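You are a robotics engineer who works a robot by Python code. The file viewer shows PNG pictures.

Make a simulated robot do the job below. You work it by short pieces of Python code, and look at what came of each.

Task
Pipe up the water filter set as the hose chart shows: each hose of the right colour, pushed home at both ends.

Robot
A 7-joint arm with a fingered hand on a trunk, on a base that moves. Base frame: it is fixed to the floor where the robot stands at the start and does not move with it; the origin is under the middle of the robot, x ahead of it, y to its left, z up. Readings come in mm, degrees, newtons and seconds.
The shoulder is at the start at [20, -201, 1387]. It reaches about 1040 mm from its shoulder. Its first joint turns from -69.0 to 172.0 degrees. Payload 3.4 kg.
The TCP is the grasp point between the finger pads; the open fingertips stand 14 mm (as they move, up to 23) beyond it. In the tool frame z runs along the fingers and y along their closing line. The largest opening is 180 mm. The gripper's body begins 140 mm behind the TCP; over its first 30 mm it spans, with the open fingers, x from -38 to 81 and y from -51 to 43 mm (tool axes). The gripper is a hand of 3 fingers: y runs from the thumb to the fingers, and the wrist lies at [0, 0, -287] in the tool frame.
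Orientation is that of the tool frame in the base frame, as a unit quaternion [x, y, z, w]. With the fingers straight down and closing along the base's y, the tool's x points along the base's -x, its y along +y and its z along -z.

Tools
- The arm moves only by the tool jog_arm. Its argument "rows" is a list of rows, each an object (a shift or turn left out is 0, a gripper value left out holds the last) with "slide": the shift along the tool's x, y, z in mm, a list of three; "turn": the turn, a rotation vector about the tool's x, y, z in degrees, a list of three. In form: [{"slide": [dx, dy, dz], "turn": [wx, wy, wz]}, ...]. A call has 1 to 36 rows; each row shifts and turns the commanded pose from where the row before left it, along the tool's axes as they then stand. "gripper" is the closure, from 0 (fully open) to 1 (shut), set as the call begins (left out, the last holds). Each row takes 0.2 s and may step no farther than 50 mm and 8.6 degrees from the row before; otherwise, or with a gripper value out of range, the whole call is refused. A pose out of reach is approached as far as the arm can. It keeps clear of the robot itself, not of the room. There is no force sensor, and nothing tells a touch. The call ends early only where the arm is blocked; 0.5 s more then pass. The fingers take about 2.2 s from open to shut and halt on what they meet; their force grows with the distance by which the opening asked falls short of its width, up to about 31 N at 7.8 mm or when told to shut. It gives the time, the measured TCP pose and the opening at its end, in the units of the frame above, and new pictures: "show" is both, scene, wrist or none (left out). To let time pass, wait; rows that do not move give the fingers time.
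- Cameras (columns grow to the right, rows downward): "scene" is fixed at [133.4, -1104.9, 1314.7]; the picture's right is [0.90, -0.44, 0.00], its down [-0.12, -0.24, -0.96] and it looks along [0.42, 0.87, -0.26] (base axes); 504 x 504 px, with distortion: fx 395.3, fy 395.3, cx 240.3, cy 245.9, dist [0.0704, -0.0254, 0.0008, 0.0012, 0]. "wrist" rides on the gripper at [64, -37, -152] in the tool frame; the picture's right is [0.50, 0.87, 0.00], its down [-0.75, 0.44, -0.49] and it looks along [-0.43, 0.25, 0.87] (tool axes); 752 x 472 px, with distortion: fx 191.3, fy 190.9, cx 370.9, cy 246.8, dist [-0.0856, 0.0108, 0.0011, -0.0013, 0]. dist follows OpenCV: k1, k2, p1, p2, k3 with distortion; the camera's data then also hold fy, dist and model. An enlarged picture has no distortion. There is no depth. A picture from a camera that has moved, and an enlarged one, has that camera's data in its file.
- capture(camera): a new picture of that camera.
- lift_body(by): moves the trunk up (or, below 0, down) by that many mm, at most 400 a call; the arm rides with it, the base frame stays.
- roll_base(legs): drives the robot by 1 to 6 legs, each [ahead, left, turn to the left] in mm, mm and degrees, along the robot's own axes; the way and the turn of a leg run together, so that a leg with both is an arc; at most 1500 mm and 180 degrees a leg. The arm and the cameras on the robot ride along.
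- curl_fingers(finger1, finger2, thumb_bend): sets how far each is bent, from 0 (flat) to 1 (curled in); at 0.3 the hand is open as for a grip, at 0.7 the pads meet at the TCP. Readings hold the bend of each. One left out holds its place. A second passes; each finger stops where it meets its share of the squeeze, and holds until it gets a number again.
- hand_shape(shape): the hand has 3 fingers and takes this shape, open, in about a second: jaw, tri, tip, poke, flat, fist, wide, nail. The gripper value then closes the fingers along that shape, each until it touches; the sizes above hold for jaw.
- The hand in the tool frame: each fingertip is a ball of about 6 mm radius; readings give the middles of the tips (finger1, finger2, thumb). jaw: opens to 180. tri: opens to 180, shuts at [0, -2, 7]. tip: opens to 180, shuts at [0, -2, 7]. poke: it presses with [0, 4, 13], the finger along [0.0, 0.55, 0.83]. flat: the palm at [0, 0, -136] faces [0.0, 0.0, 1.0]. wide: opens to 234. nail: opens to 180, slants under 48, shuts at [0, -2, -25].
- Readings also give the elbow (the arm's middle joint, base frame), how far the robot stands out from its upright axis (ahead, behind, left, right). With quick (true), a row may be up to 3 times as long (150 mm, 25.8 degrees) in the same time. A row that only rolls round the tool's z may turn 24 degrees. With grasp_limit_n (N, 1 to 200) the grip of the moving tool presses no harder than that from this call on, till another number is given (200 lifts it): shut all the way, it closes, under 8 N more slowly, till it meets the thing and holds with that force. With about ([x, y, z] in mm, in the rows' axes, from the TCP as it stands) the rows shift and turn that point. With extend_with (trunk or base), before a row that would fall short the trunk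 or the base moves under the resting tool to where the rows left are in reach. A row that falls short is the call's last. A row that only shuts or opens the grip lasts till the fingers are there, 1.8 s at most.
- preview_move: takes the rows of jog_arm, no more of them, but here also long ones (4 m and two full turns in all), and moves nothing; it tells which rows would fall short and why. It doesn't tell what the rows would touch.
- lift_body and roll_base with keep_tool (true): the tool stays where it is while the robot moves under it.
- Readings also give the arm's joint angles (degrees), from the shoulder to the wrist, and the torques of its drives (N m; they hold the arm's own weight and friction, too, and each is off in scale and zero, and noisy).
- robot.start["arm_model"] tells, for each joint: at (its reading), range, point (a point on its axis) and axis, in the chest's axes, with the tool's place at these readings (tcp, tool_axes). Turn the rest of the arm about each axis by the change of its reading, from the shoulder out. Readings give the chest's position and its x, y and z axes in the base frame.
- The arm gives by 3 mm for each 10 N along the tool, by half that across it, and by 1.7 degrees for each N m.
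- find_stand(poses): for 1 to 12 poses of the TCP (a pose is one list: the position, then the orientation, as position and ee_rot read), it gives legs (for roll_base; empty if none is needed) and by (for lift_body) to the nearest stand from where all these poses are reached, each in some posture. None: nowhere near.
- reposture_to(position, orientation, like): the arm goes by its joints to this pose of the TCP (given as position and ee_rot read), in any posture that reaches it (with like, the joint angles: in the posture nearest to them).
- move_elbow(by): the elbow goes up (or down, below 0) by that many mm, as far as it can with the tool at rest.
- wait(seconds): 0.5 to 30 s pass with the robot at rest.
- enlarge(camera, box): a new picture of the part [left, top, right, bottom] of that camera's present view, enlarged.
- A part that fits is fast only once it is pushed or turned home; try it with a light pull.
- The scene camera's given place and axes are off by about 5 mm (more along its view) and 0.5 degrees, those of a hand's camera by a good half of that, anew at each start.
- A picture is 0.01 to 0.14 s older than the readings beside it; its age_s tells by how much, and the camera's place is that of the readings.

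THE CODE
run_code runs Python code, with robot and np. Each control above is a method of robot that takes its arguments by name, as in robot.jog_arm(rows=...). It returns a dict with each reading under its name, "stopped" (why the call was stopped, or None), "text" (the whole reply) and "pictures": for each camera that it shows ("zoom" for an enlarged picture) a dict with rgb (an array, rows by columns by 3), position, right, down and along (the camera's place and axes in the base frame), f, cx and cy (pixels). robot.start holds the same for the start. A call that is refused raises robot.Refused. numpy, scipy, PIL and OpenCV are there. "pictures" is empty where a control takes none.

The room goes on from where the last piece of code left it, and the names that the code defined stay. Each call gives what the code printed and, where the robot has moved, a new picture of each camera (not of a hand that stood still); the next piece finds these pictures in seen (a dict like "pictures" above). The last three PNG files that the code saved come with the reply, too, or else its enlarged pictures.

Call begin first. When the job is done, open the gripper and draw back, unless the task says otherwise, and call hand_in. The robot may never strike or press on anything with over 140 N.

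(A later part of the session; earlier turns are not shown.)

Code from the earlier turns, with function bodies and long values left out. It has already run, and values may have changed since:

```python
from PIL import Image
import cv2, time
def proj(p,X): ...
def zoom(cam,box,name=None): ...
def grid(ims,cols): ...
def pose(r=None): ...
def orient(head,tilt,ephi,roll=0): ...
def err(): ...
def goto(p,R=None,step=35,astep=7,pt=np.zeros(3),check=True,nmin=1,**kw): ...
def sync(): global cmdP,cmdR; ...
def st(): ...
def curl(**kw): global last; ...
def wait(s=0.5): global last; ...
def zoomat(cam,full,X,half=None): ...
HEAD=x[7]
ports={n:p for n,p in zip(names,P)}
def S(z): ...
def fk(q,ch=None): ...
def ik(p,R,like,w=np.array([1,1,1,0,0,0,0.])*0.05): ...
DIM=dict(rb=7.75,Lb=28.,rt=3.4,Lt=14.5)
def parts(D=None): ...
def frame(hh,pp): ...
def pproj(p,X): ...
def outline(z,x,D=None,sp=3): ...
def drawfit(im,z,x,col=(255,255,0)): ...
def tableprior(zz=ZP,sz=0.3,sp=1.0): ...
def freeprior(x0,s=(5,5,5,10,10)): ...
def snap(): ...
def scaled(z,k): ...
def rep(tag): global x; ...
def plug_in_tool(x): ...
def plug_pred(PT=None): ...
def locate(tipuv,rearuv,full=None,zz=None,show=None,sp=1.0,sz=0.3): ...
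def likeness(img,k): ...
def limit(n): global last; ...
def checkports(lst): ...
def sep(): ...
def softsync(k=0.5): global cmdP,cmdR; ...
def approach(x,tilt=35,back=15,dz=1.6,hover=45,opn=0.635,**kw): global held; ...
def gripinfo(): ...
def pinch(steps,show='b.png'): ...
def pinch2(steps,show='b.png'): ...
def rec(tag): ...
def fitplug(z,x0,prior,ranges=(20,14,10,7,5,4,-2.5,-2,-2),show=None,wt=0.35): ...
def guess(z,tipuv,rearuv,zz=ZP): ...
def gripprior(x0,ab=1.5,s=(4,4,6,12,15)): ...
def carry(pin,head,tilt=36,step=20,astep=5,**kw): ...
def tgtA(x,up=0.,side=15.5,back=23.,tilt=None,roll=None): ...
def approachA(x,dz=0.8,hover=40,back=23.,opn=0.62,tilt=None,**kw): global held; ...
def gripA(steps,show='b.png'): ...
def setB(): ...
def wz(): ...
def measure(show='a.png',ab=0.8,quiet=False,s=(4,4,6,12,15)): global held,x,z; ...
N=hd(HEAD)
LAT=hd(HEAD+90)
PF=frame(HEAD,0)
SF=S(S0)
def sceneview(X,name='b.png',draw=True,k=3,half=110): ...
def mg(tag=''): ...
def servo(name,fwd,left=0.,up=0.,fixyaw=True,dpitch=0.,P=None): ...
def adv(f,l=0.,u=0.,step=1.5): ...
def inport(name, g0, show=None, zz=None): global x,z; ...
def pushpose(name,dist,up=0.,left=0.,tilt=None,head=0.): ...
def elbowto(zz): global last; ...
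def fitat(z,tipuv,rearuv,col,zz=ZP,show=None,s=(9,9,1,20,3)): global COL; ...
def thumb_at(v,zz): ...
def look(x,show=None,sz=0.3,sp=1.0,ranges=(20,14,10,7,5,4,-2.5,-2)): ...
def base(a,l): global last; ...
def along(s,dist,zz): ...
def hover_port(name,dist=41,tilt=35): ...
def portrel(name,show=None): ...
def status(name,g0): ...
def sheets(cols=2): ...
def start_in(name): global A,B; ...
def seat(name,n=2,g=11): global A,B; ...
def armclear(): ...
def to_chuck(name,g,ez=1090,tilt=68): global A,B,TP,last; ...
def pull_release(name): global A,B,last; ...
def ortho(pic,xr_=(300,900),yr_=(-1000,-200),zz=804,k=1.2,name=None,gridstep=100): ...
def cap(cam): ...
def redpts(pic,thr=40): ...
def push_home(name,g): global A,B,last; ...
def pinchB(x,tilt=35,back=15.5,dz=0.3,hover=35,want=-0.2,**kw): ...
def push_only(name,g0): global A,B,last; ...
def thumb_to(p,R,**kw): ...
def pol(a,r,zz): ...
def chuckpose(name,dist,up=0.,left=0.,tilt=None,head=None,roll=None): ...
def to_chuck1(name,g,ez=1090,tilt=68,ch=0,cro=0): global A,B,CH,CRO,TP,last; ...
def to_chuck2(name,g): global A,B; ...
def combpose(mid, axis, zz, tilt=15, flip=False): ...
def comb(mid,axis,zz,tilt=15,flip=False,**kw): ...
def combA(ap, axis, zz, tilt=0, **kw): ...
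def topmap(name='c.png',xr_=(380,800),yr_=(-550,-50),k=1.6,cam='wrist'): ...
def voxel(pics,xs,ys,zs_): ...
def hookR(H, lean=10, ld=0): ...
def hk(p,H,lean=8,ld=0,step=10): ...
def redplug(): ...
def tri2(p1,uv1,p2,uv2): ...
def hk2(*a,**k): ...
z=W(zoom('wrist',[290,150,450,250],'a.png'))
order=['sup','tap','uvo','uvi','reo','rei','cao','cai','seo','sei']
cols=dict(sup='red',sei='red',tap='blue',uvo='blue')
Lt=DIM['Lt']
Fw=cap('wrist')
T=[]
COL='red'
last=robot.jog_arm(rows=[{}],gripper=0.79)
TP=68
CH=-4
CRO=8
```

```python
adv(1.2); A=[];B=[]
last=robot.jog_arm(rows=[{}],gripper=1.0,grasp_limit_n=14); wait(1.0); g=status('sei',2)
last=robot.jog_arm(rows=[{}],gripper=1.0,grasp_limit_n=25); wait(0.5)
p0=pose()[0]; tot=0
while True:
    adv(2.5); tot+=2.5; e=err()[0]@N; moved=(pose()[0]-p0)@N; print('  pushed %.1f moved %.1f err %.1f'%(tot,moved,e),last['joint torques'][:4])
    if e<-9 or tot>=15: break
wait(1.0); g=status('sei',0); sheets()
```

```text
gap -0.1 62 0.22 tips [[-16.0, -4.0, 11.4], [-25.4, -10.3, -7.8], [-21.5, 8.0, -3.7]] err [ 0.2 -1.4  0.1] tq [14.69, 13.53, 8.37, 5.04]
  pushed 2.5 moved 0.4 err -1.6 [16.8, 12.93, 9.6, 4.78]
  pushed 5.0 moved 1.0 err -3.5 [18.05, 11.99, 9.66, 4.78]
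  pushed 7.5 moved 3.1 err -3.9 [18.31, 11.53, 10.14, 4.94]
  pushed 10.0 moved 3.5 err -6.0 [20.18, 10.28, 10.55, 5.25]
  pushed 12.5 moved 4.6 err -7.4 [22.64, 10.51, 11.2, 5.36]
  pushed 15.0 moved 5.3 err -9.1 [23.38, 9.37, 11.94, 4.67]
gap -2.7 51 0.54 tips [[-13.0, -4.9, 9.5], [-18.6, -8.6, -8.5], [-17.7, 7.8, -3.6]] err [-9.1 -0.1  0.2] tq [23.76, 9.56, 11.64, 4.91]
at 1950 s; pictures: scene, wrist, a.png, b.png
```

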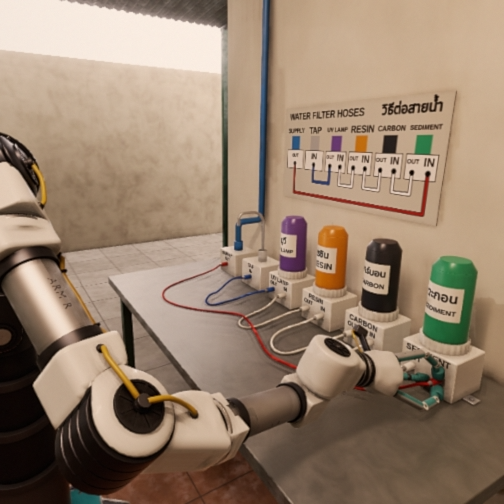

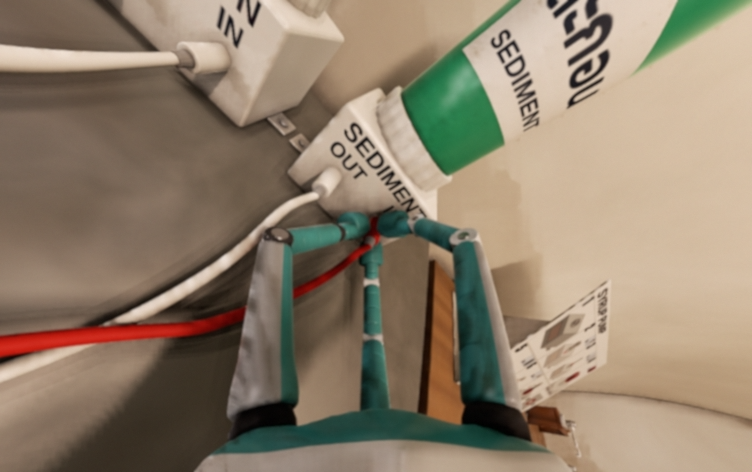

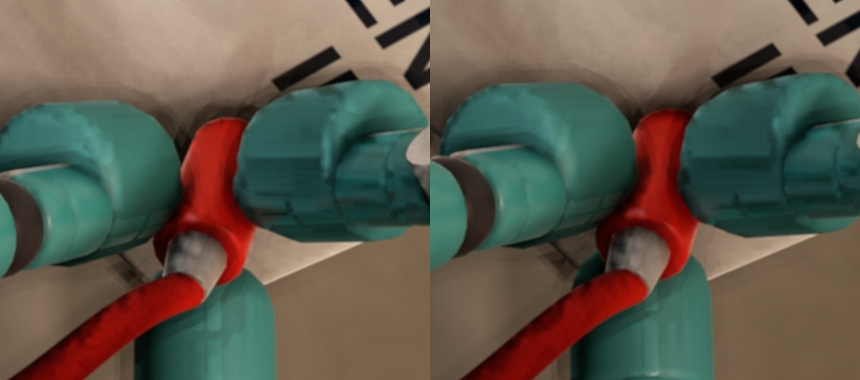

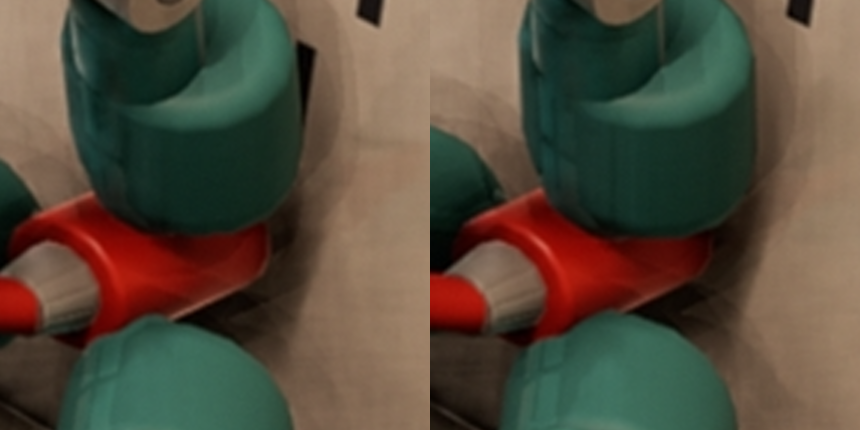

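```python
A=[];B=[]
e=err()[0]@N; adv(e-3.0,step=2.5); g1=status('sei',0)
adv(9.0,step=2.5); g2=status('sei',0)
e=err()[0]@N; adv(e+0.7,step=2.5); last=robot.jog_arm(rows=[{}],gripper=0.79); wait(); adv(-4,0,0,step=4); g3=status('sei',0)
adv(-5,0,22,step=6); adv(-20,0,30,step=12); Image.fromarray(grid(B,3)).save('b.png')
sync(); goto([725,-640,930],orient(HEAD,40,30)); setB()
def topcheck(p,names,fn='a.png'):
    global COL
    carry(p,HEAD,15,step=15); wait(); T=[]
    for n in names:
        COL=cols.get(n,'white'); g,info=inport(n,0); print(n,'%.1f'%g,info); T.append(z['rgb'][90:380,200:560])
    return T
T=topcheck([768,-660,915],('sei','seo')); Image.fromarray(cv2.resize(np.hstack(T),None,fx=1.6,fy=1.6)).save('a.png')
```

```text
gap -0.6 45 0.28 tips [[-14.1, -3.9, 10.2], [-20.7, -8.4, -8.3], [-19.8, 7.9, -3.4]] err [ 0.9 -0.   0.4] tq [16.76, 14.39, 9.63, 4.94]
gap -0.9 45 0.3 tips [[-15.0, -5.2, 11.5], [-20.8, -8.8, -7.5], [-18.9, 6.9, -1.6]] err [-7.2 -1.   2.2] tq [22.13, 11.95, 11.88, 4.22]
gap -1.8 125 0.39 tips [[-8.6, -5.0, 20.8], [-24.2, -19.8, -17.3], [-18.8, 23.6, -11.0]] err [ 2.1 -0.1 -1.2] tq [15.27, 14.03, 8.84, 4.83]
[1.0, 0.63, 0.63]
sei -0.5 {'n': 91, 'of': 104, 'med': 0.59}
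seo -0.1 {'n': 95, 'of': 110, 'med': 0.24}
at 1971 s; pictures: scene, wrist, b.png, a.png
```

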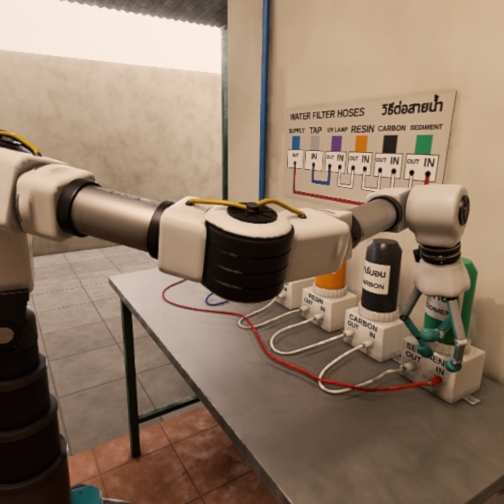

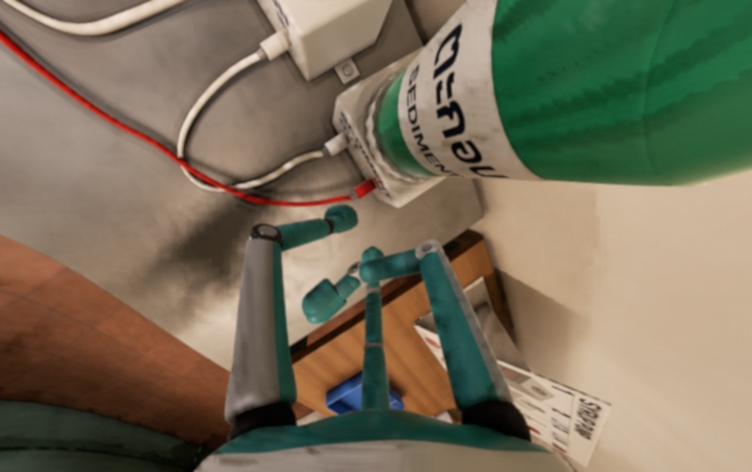

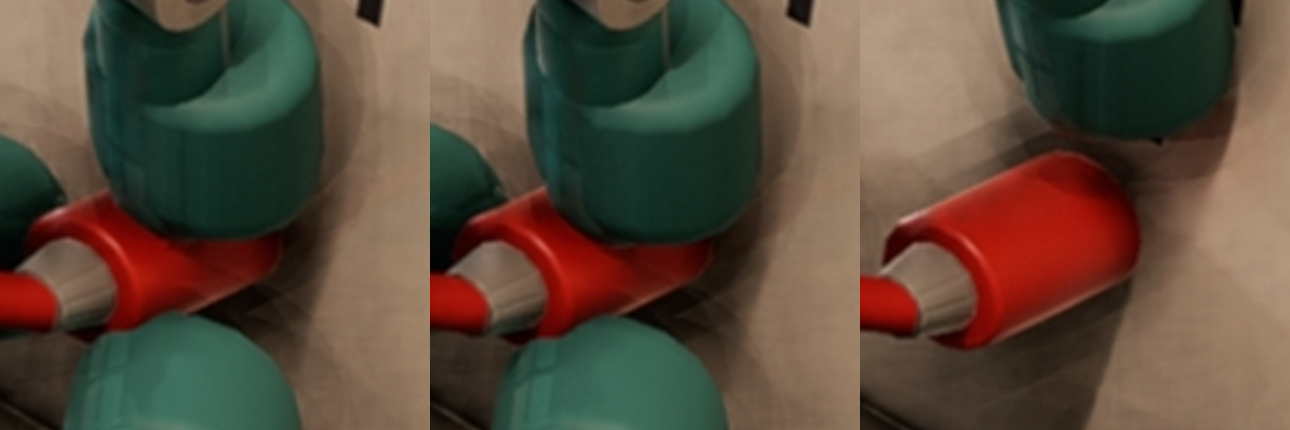

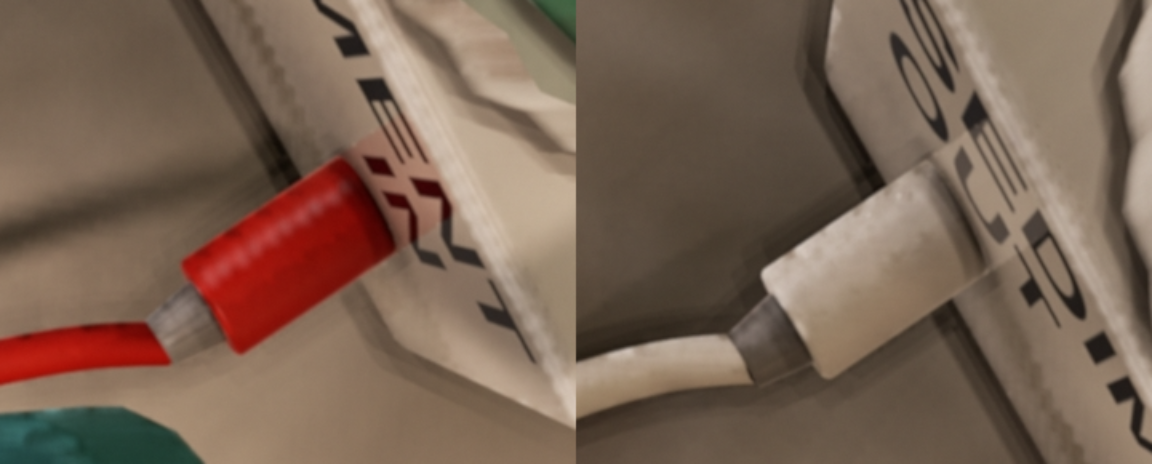

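```python
TT=[]
def station(n,names,d=46,l=-30):
    p=ports[n]-d*N+l*LAT; p[2]=915
    carry(p-55*N,HEAD,20,step=25); r=topcheck(p,names); carry(p-55*N,HEAD,20,step=20); return r
carry([715,-660,915],HEAD,20)
TT+=station('cai',('cai','cao'))
base(0,230)
TT+=station('rei',('rei','reo'))
TT+=station('uvi',('uvi','uvo'))
Image.fromarray(cv2.resize(grid(TT,3),None,fx=1.3,fy=1.3)).save('a.png'); st()
```

```text
cai -0.4 {'n': 87, 'of': 107, 'med': 0.16}
cao -0.2 {'n': 99, 'of': 111, 'med': 0.37}
[31.7, -3.1, -0.1] None
t 1980.0 pos [704.2, -261.5, 926.2] err [0. 0. 0.] [0. 0. 0.] q [71.7, 52.8, -74.7, 106.5, 63.4, -78.6, 107.2] elb [305.0, -490.7, 1170.3]
rei 1.1 {'n': 90, 'of': 107, 'med': 0.17}
reo 0.0 {'n': 92, 'of': 114, 'med': 0.25}
uvi -1.1 {'n': 94, 'of': 108, 'med': 0.12}
uvo -1.1 {'n': 107, 'of': 113, 'med': 0.68}
t 1989.6 pos [671.7, -165.4, 923.2] err [ 0.35 -3.55 -1.39] [ 0.36  0.08 -0.1 ] q [70.9, 45.4, -75.9, 113.8, 58.6, -84.7, 120.8] elb [341.5, -456.4, 1155.5]
at 1990 s; pictures: scene, wrist, a.png
```

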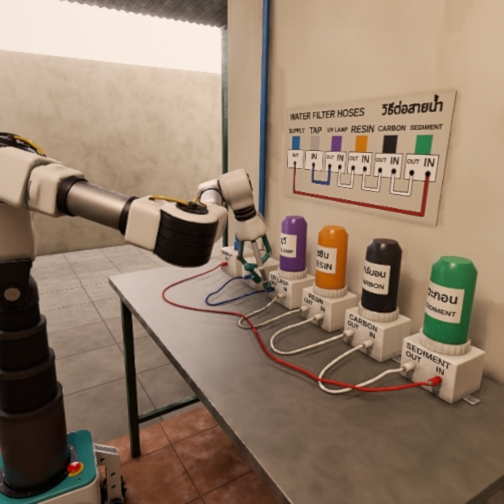

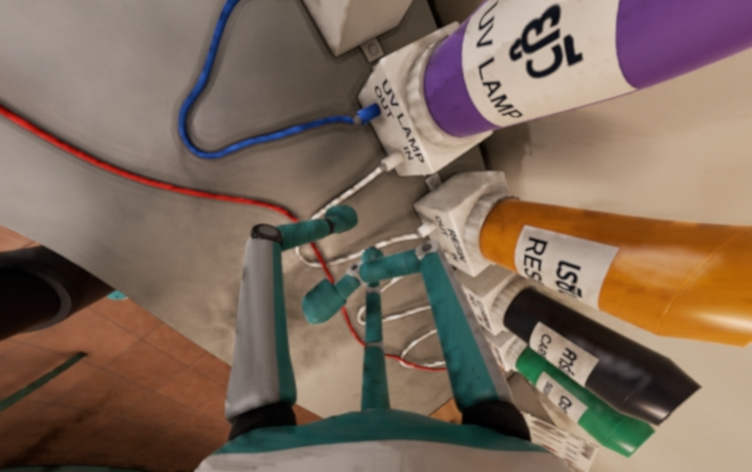

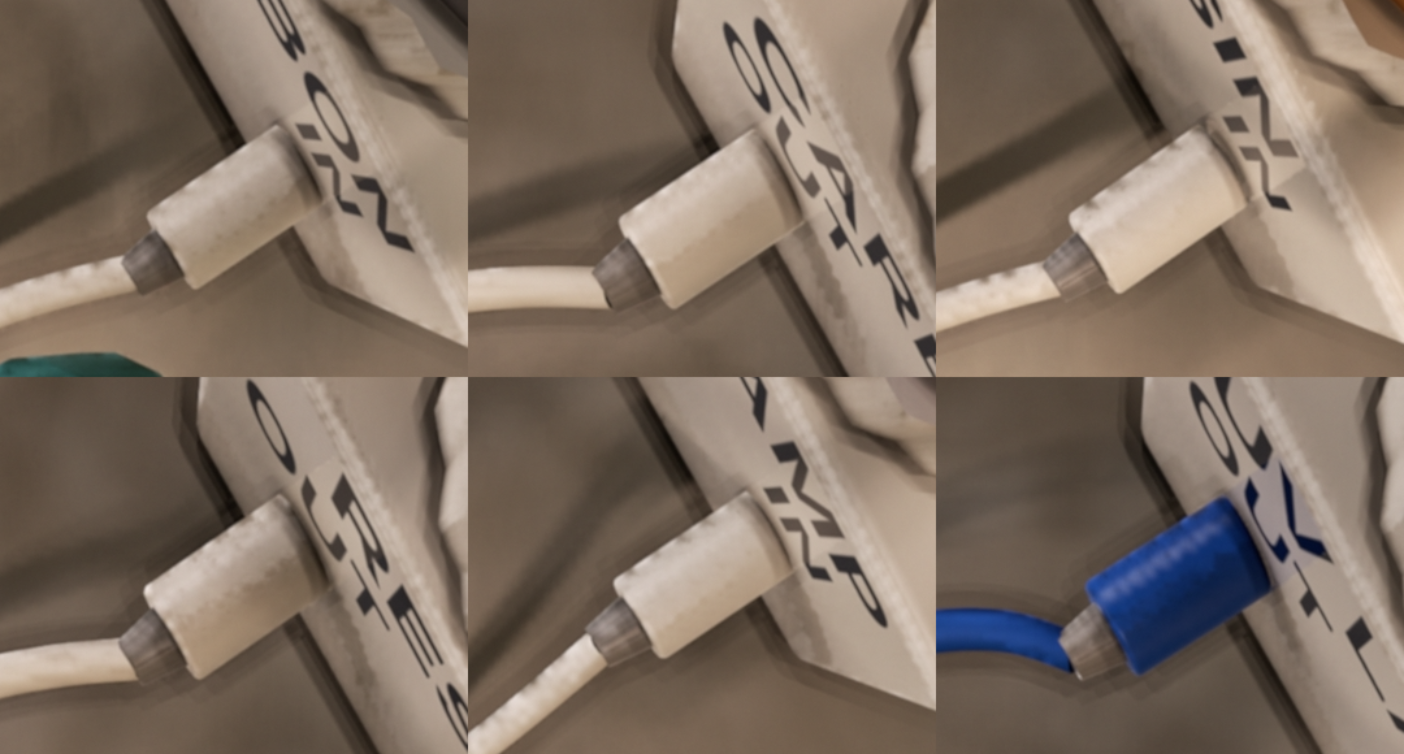

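```python
def repush(name,g0=1.0,ch=0,cro=0,lim=-9.5):
    global TP,CH,CRO,A,B,last,COL
    COL=cols.get(name,'white'); p=ports[name]-90*N; p[2]=915
    carry(p,HEAD,32,step=25)
    limit(200); curl(finger2=0.45,thumb_bend=0.45); curl(finger1=0.6); wait(1.5)
    last=robot.jog_arm(rows=[{}],gripper=0.79)
    TP=68; CH=ch; CRO=cro; A=[];B=[]
    sync(); goto(*chuckpose(name,g0+28,50))
    if last['elbow'][2]<1090: elbowto(1090)
    armclear(); softsync(); goto(*chuckpose(name,g0+22,20,-cro/7),step=10); wait(); softsync()
    to_chuck2(name,g0+1); A=[];B=[]
    last=robot.jog_arm(rows=[{}],gripper=1.0,grasp_limit_n=14); wait(1.0); status(name,g0)
    last=robot.jog_arm(rows=[{}],gripper=1.0,grasp_limit_n=25); wait(0.5)
    p0=pose()[0]; tot=0
    while True:
        adv(2.5); tot+=2.5; e=err()[0]@N; moved=(pose()[0]-p0)@N; print('  pushed %.1f moved %.1f err %.1f'%(tot,moved,e),last['joint torques'][:4])
        if e<lim or tot>=15: break
    wait(1.0); status(name,0)
    e=err()[0]@N; adv(e+1.0,step=2.5); last=robot.jog_arm(rows=[{}],gripper=0.79); wait(); adv(-4,0,0,step=4); status(name,0)
    adv(-5,0,22,step=6); adv(-20,0,30,step=12); Image.fromarray(grid(B,3)).save('b.png')
    sync(); p=ports[name]-95*N; p[2]=930; goto(p,orient(HEAD,40,30)); setB()
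repush('rei')
T=station('rei',('rei','reo')); Image.fromarray(cv2.resize(np.hstack(T),None,fx=1.6,fy=1.6)).save('a.png')
```

```text
arm pts z [1082. 1026. 1003.  983.] x [196. 289. 480. 531.] q [35.8, 60.5, -67.1, 102.5, -23.0, -34.3, 154.6]
arm pts z [1030.  973.  954.  934.] x [184. 280. 487. 538.] q [25.8, 52.8, -56.1, 94.7, -27.2, -29.7, 150.4]
gap -0.1 119 0.15 tips [[-10.3, 0.4, 20.8], [-24.7, -22.4, -13.7], [-24.2, 21.9, -13.9]] err [ 0.2  0.2 -0.7] tq [14.8, 11.91, 8.74, 4.8]
plug at grip [-18.4  -1.1  -0.3] centre [-20.3   0.2  -1.7]
gap -0.4 50 0.14 tips [[-15.6, 1.6, 9.9], [-22.9, -10.8, -8.1], [-22.3, 8.2, -6.0]] err [ 0.4  0.6 -0.6] tq [14.49, 12.75, 9.16, 4.12]
  pushed 2.5 moved -0.0 err -1.9 [14.67, 12.21, 9.0, 3.17]
  pushed 5.0 moved 0.3 err -4.0 [16.5, 11.74, 10.09, 2.66]
  pushed 7.5 moved 1.0 err -5.8 [17.28, 11.41, 10.81, 2.05]
  pushed 10.0 moved 2.0 err -7.3 [19.33, 10.44, 11.64, 2.16]
  pushed 12.5 moved 2.3 err -9.5 [20.98, 10.01, 12.51, 1.84]
  pushed 15.0 moved 3.1 err -11.2 [21.71, 9.73, 13.36, 0.97]
gap -0.1 33 0.1 tips [[-14.7, 0.5, 10.1], [-19.9, -8.5, -7.5], [-20.0, 8.3, -4.1]] err [-11.2   1.3   1.4] tq [21.82, 10.04, 13.24, 1.09]
gap -1.7 121 0.14 tips [[-10.3, 0.6, 21.4], [-24.8, -21.7, -14.0], [-24.1, 22.9, -14.9]] err [ 0.   0.5 -0.9] tq [14.4, 11.72, 8.83, 4.71]
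[1.0, 0.63, 0.63]
rei -1.0 {'n': 99, 'of': 106, 'med': 0.28}
reo -1.2 {'n': 93, 'of': 114, 'med': 0.4}
at 2036 s; pictures: scene, wrist, b.png, a.png
```

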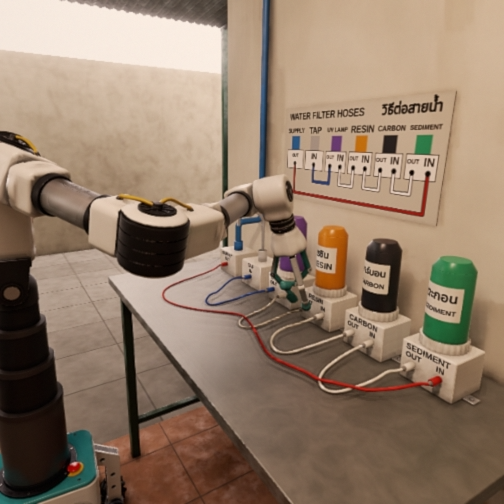

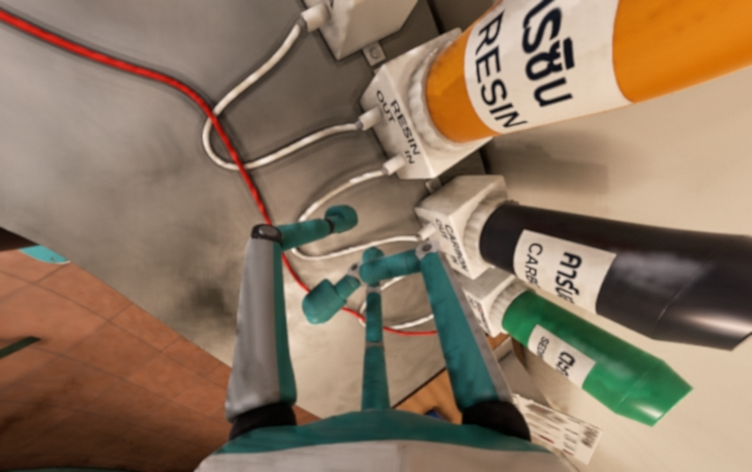

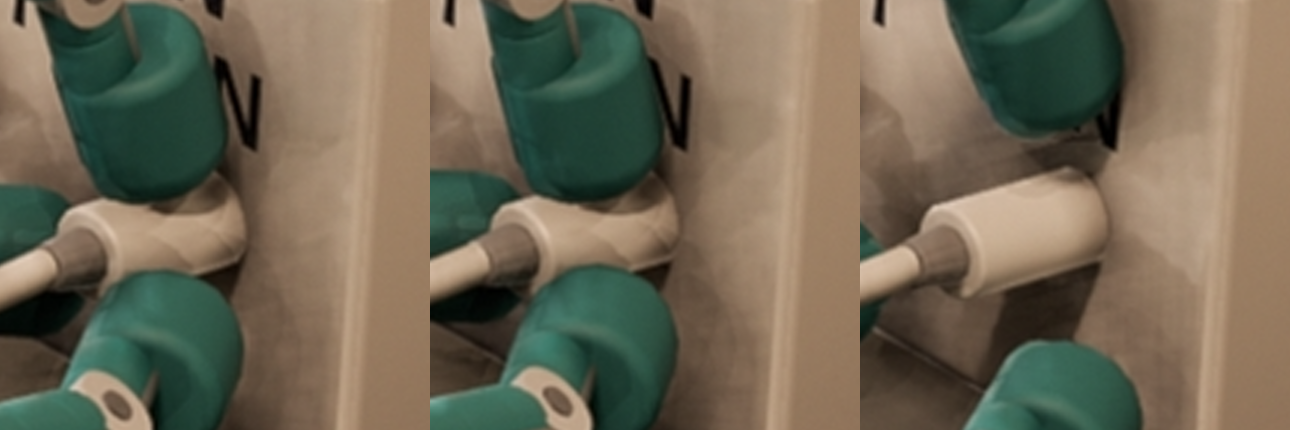

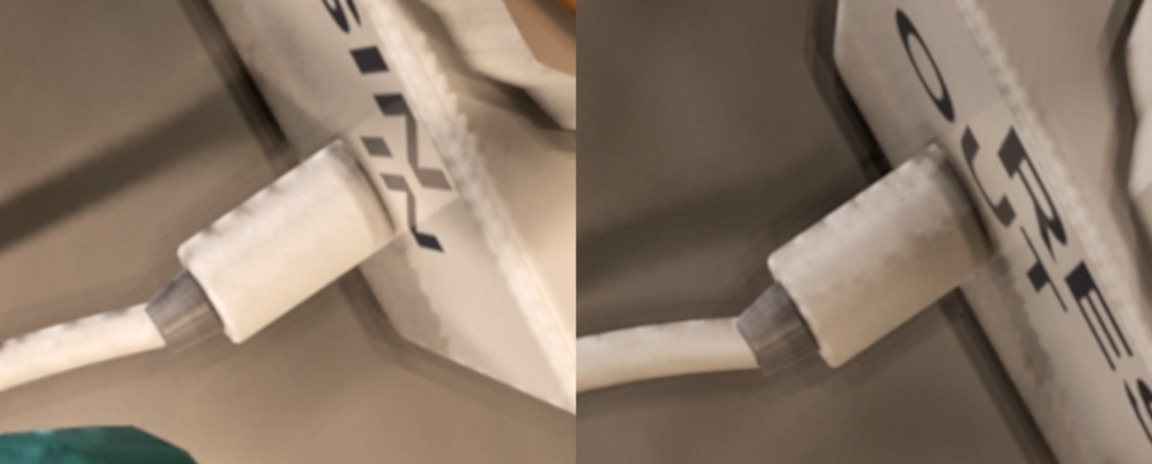

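```python
carry([620,-260,930],HEAD,25); base(0,190)
carry([650,-50,915],HEAD,20,step=25)
TT=topcheck([706,-45,915],('tap','uvo')); print(cap('wrist')['position'])
carry([640,-55,915],HEAD,22,step=20); carry([540,-60,930],HEAD,30,step=25)
base(-40,290)
carry([620,232,915],HEAD,22,step=25)
TT+=topcheck([682,235,915],('sup','tap')); carry([610,232,925],HEAD,25,step=20)
Image.fromarray(cv2.resize(grid(TT,2),None,fx=1.5,fy=1.5)).save('a.png'); st()
```

```text
[33.7, 188.4, -0.4] None
t 2039.7 pos [626.2, -74.5, 938.3] err [0. 0. 0.] [0. 0. 0.] q [63.6, 62.8, -69.7, 126.1, 56.2, -79.0, 116.5] elb [245.8, -340.8, 1167.2]
tap 0.5 {'n': 87, 'of': 114, 'med': 0.6}
uvo 0.3 {'n': 90, 'of': 99, 'med': 1.0}
[ 698.13   24.16 1081.39]
[-10.7, 475.8, 0.2] None
t 2049.4 pos [501.4, 238.1, 940.4] err [0. 0. 0.] [0. 0. 0.] q [55.0, 72.1, -70.5, 143.3, 43.4, -76.7, 127.5] elb [148.8, -78.1, 1175.9]
sup -0.6 {'n': 97, 'of': 106, 'med': 0.95}
tap -1.1 {'n': 30, 'of': 80, 'med': 0.68}
t 2056.2 pos [615.4, 229.3, 932.4] err [ 1.27 -3.07 -2.59] [ 0.02  0.05 -0.06] q [62.8, 57.8, -68.2, 120.3, 55.2, -80.0, 114.6] elb [228.7, -33.9, 1153.8]
at 2056 s; pictures: scene, wrist, a.png
```

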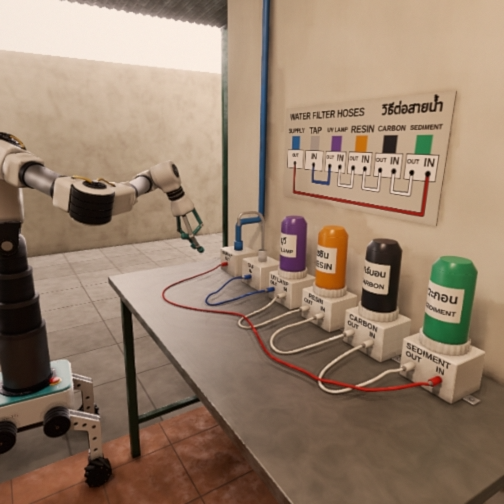

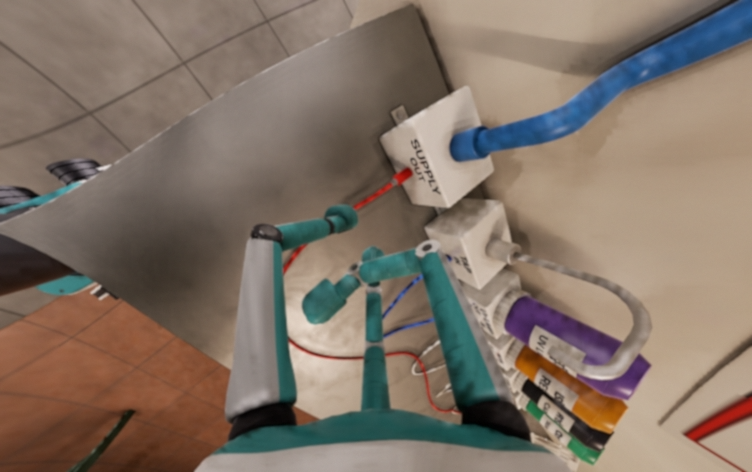

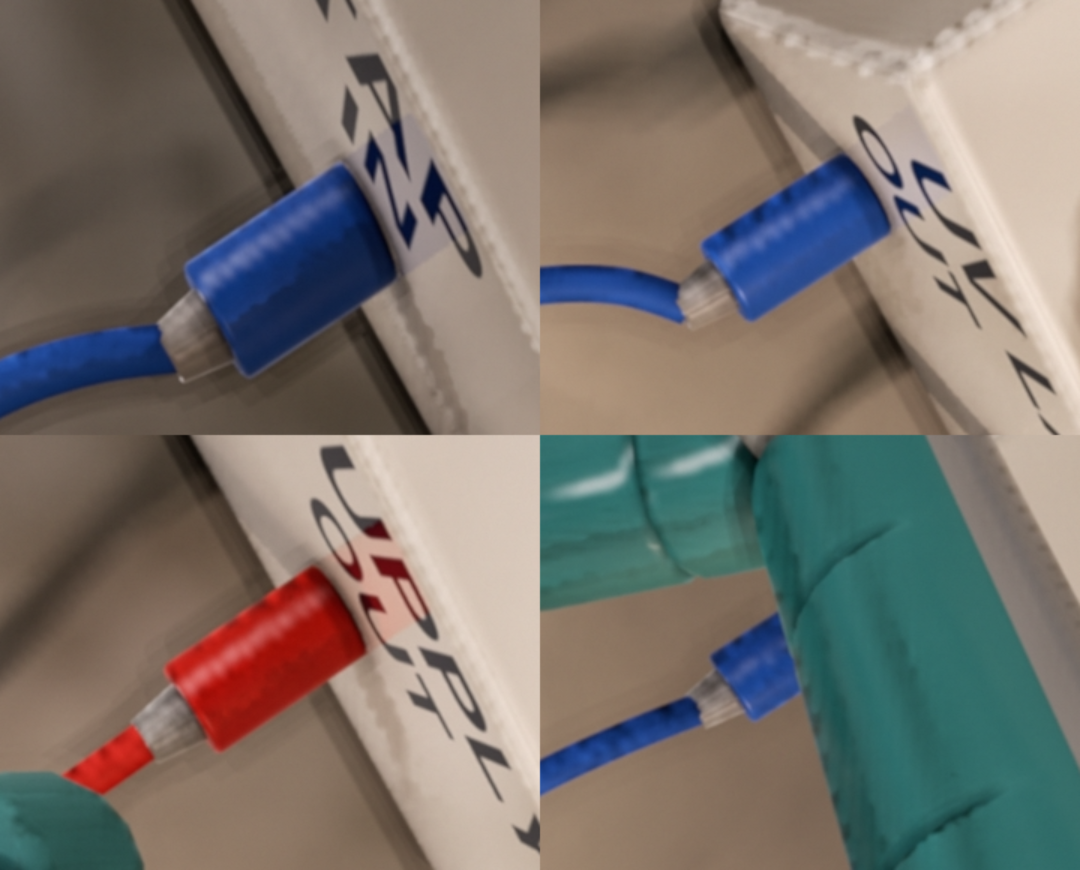

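```python
goto([520,220,1010],orient(HEAD,35,30))
limit(200); curl(finger2=0.45,thumb_bend=0.45); curl(finger1=0.5); wait(1.5)
last=robot.jog_arm(rows=[{}],gripper=0.0); wait(1)
base(-250,0); wait(10); st(); print(last['finger_gap'])
T=[]
for n in order:
    im=cv2.resize(sceneview(ports[n]-10*N,None,False,half=95),(300,300)); cv2.putText(im,n,(5,290),cv2.FONT_HERSHEY_SIMPLEX,0.8,(255,255,0),2); T.append(im)
Image.fromarray(grid(T,5)).save('a.png'); zoom('scene',[150,130,500,480],'b.png')
```

```text
[-254.3, 476.1, -0.3] None
t 2067.5 pos [270.7, 216.3, 1011.0] err [0. 0. 0.] [0. 0. 0.] q [26.3, 53.6, -22.3, 144.2, 44.5, -99.0, 109.1] elb [-99.3, -27.0, 1046.7]
t 2077.5 pos [272.1, 216.9, 1010.1] err [ 1.4  0.6 -0.9] [0.14 0.18 0.16] q [26.3, 53.6, -22.3, 144.2, 44.5, -99.0, 109.1] elb [-99.3, -27.0, 1046.7]
180.1
at 2078 s; pictures: scene, wrist, a.png, b.png
```

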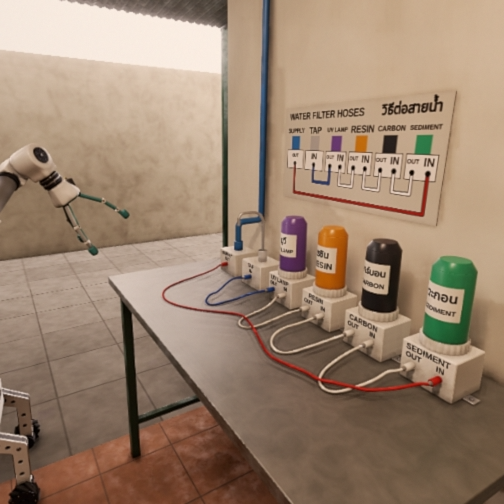

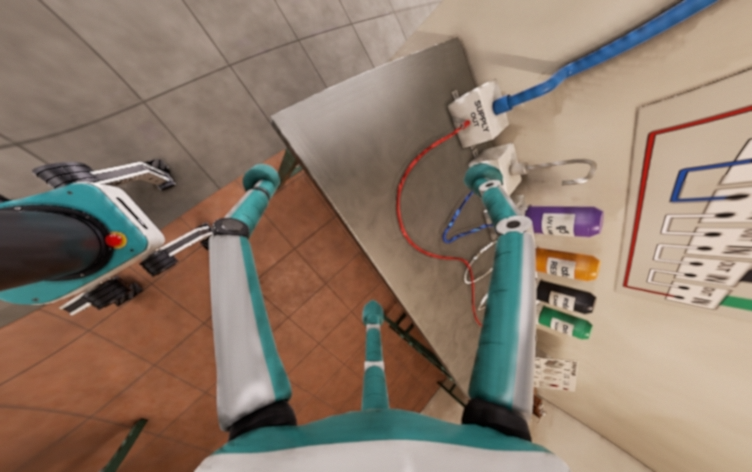

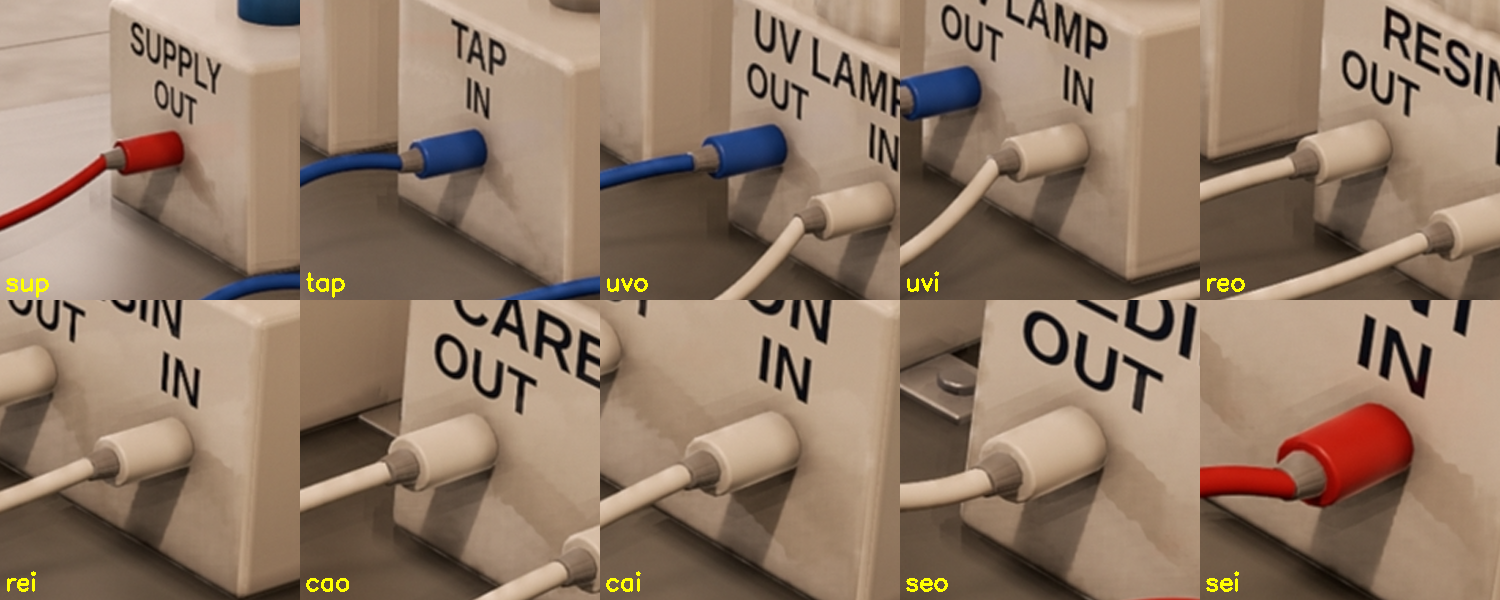

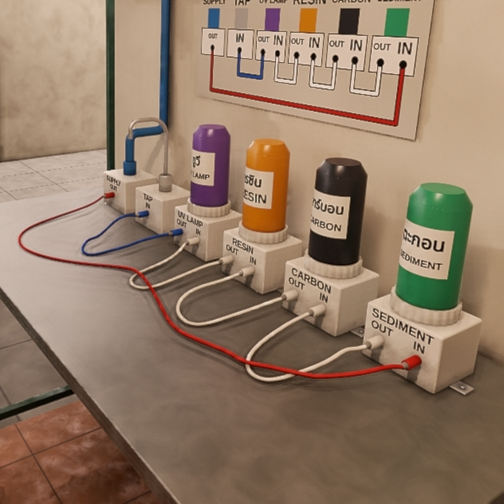

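Request:
hand_in()

```text
Handed in.
```

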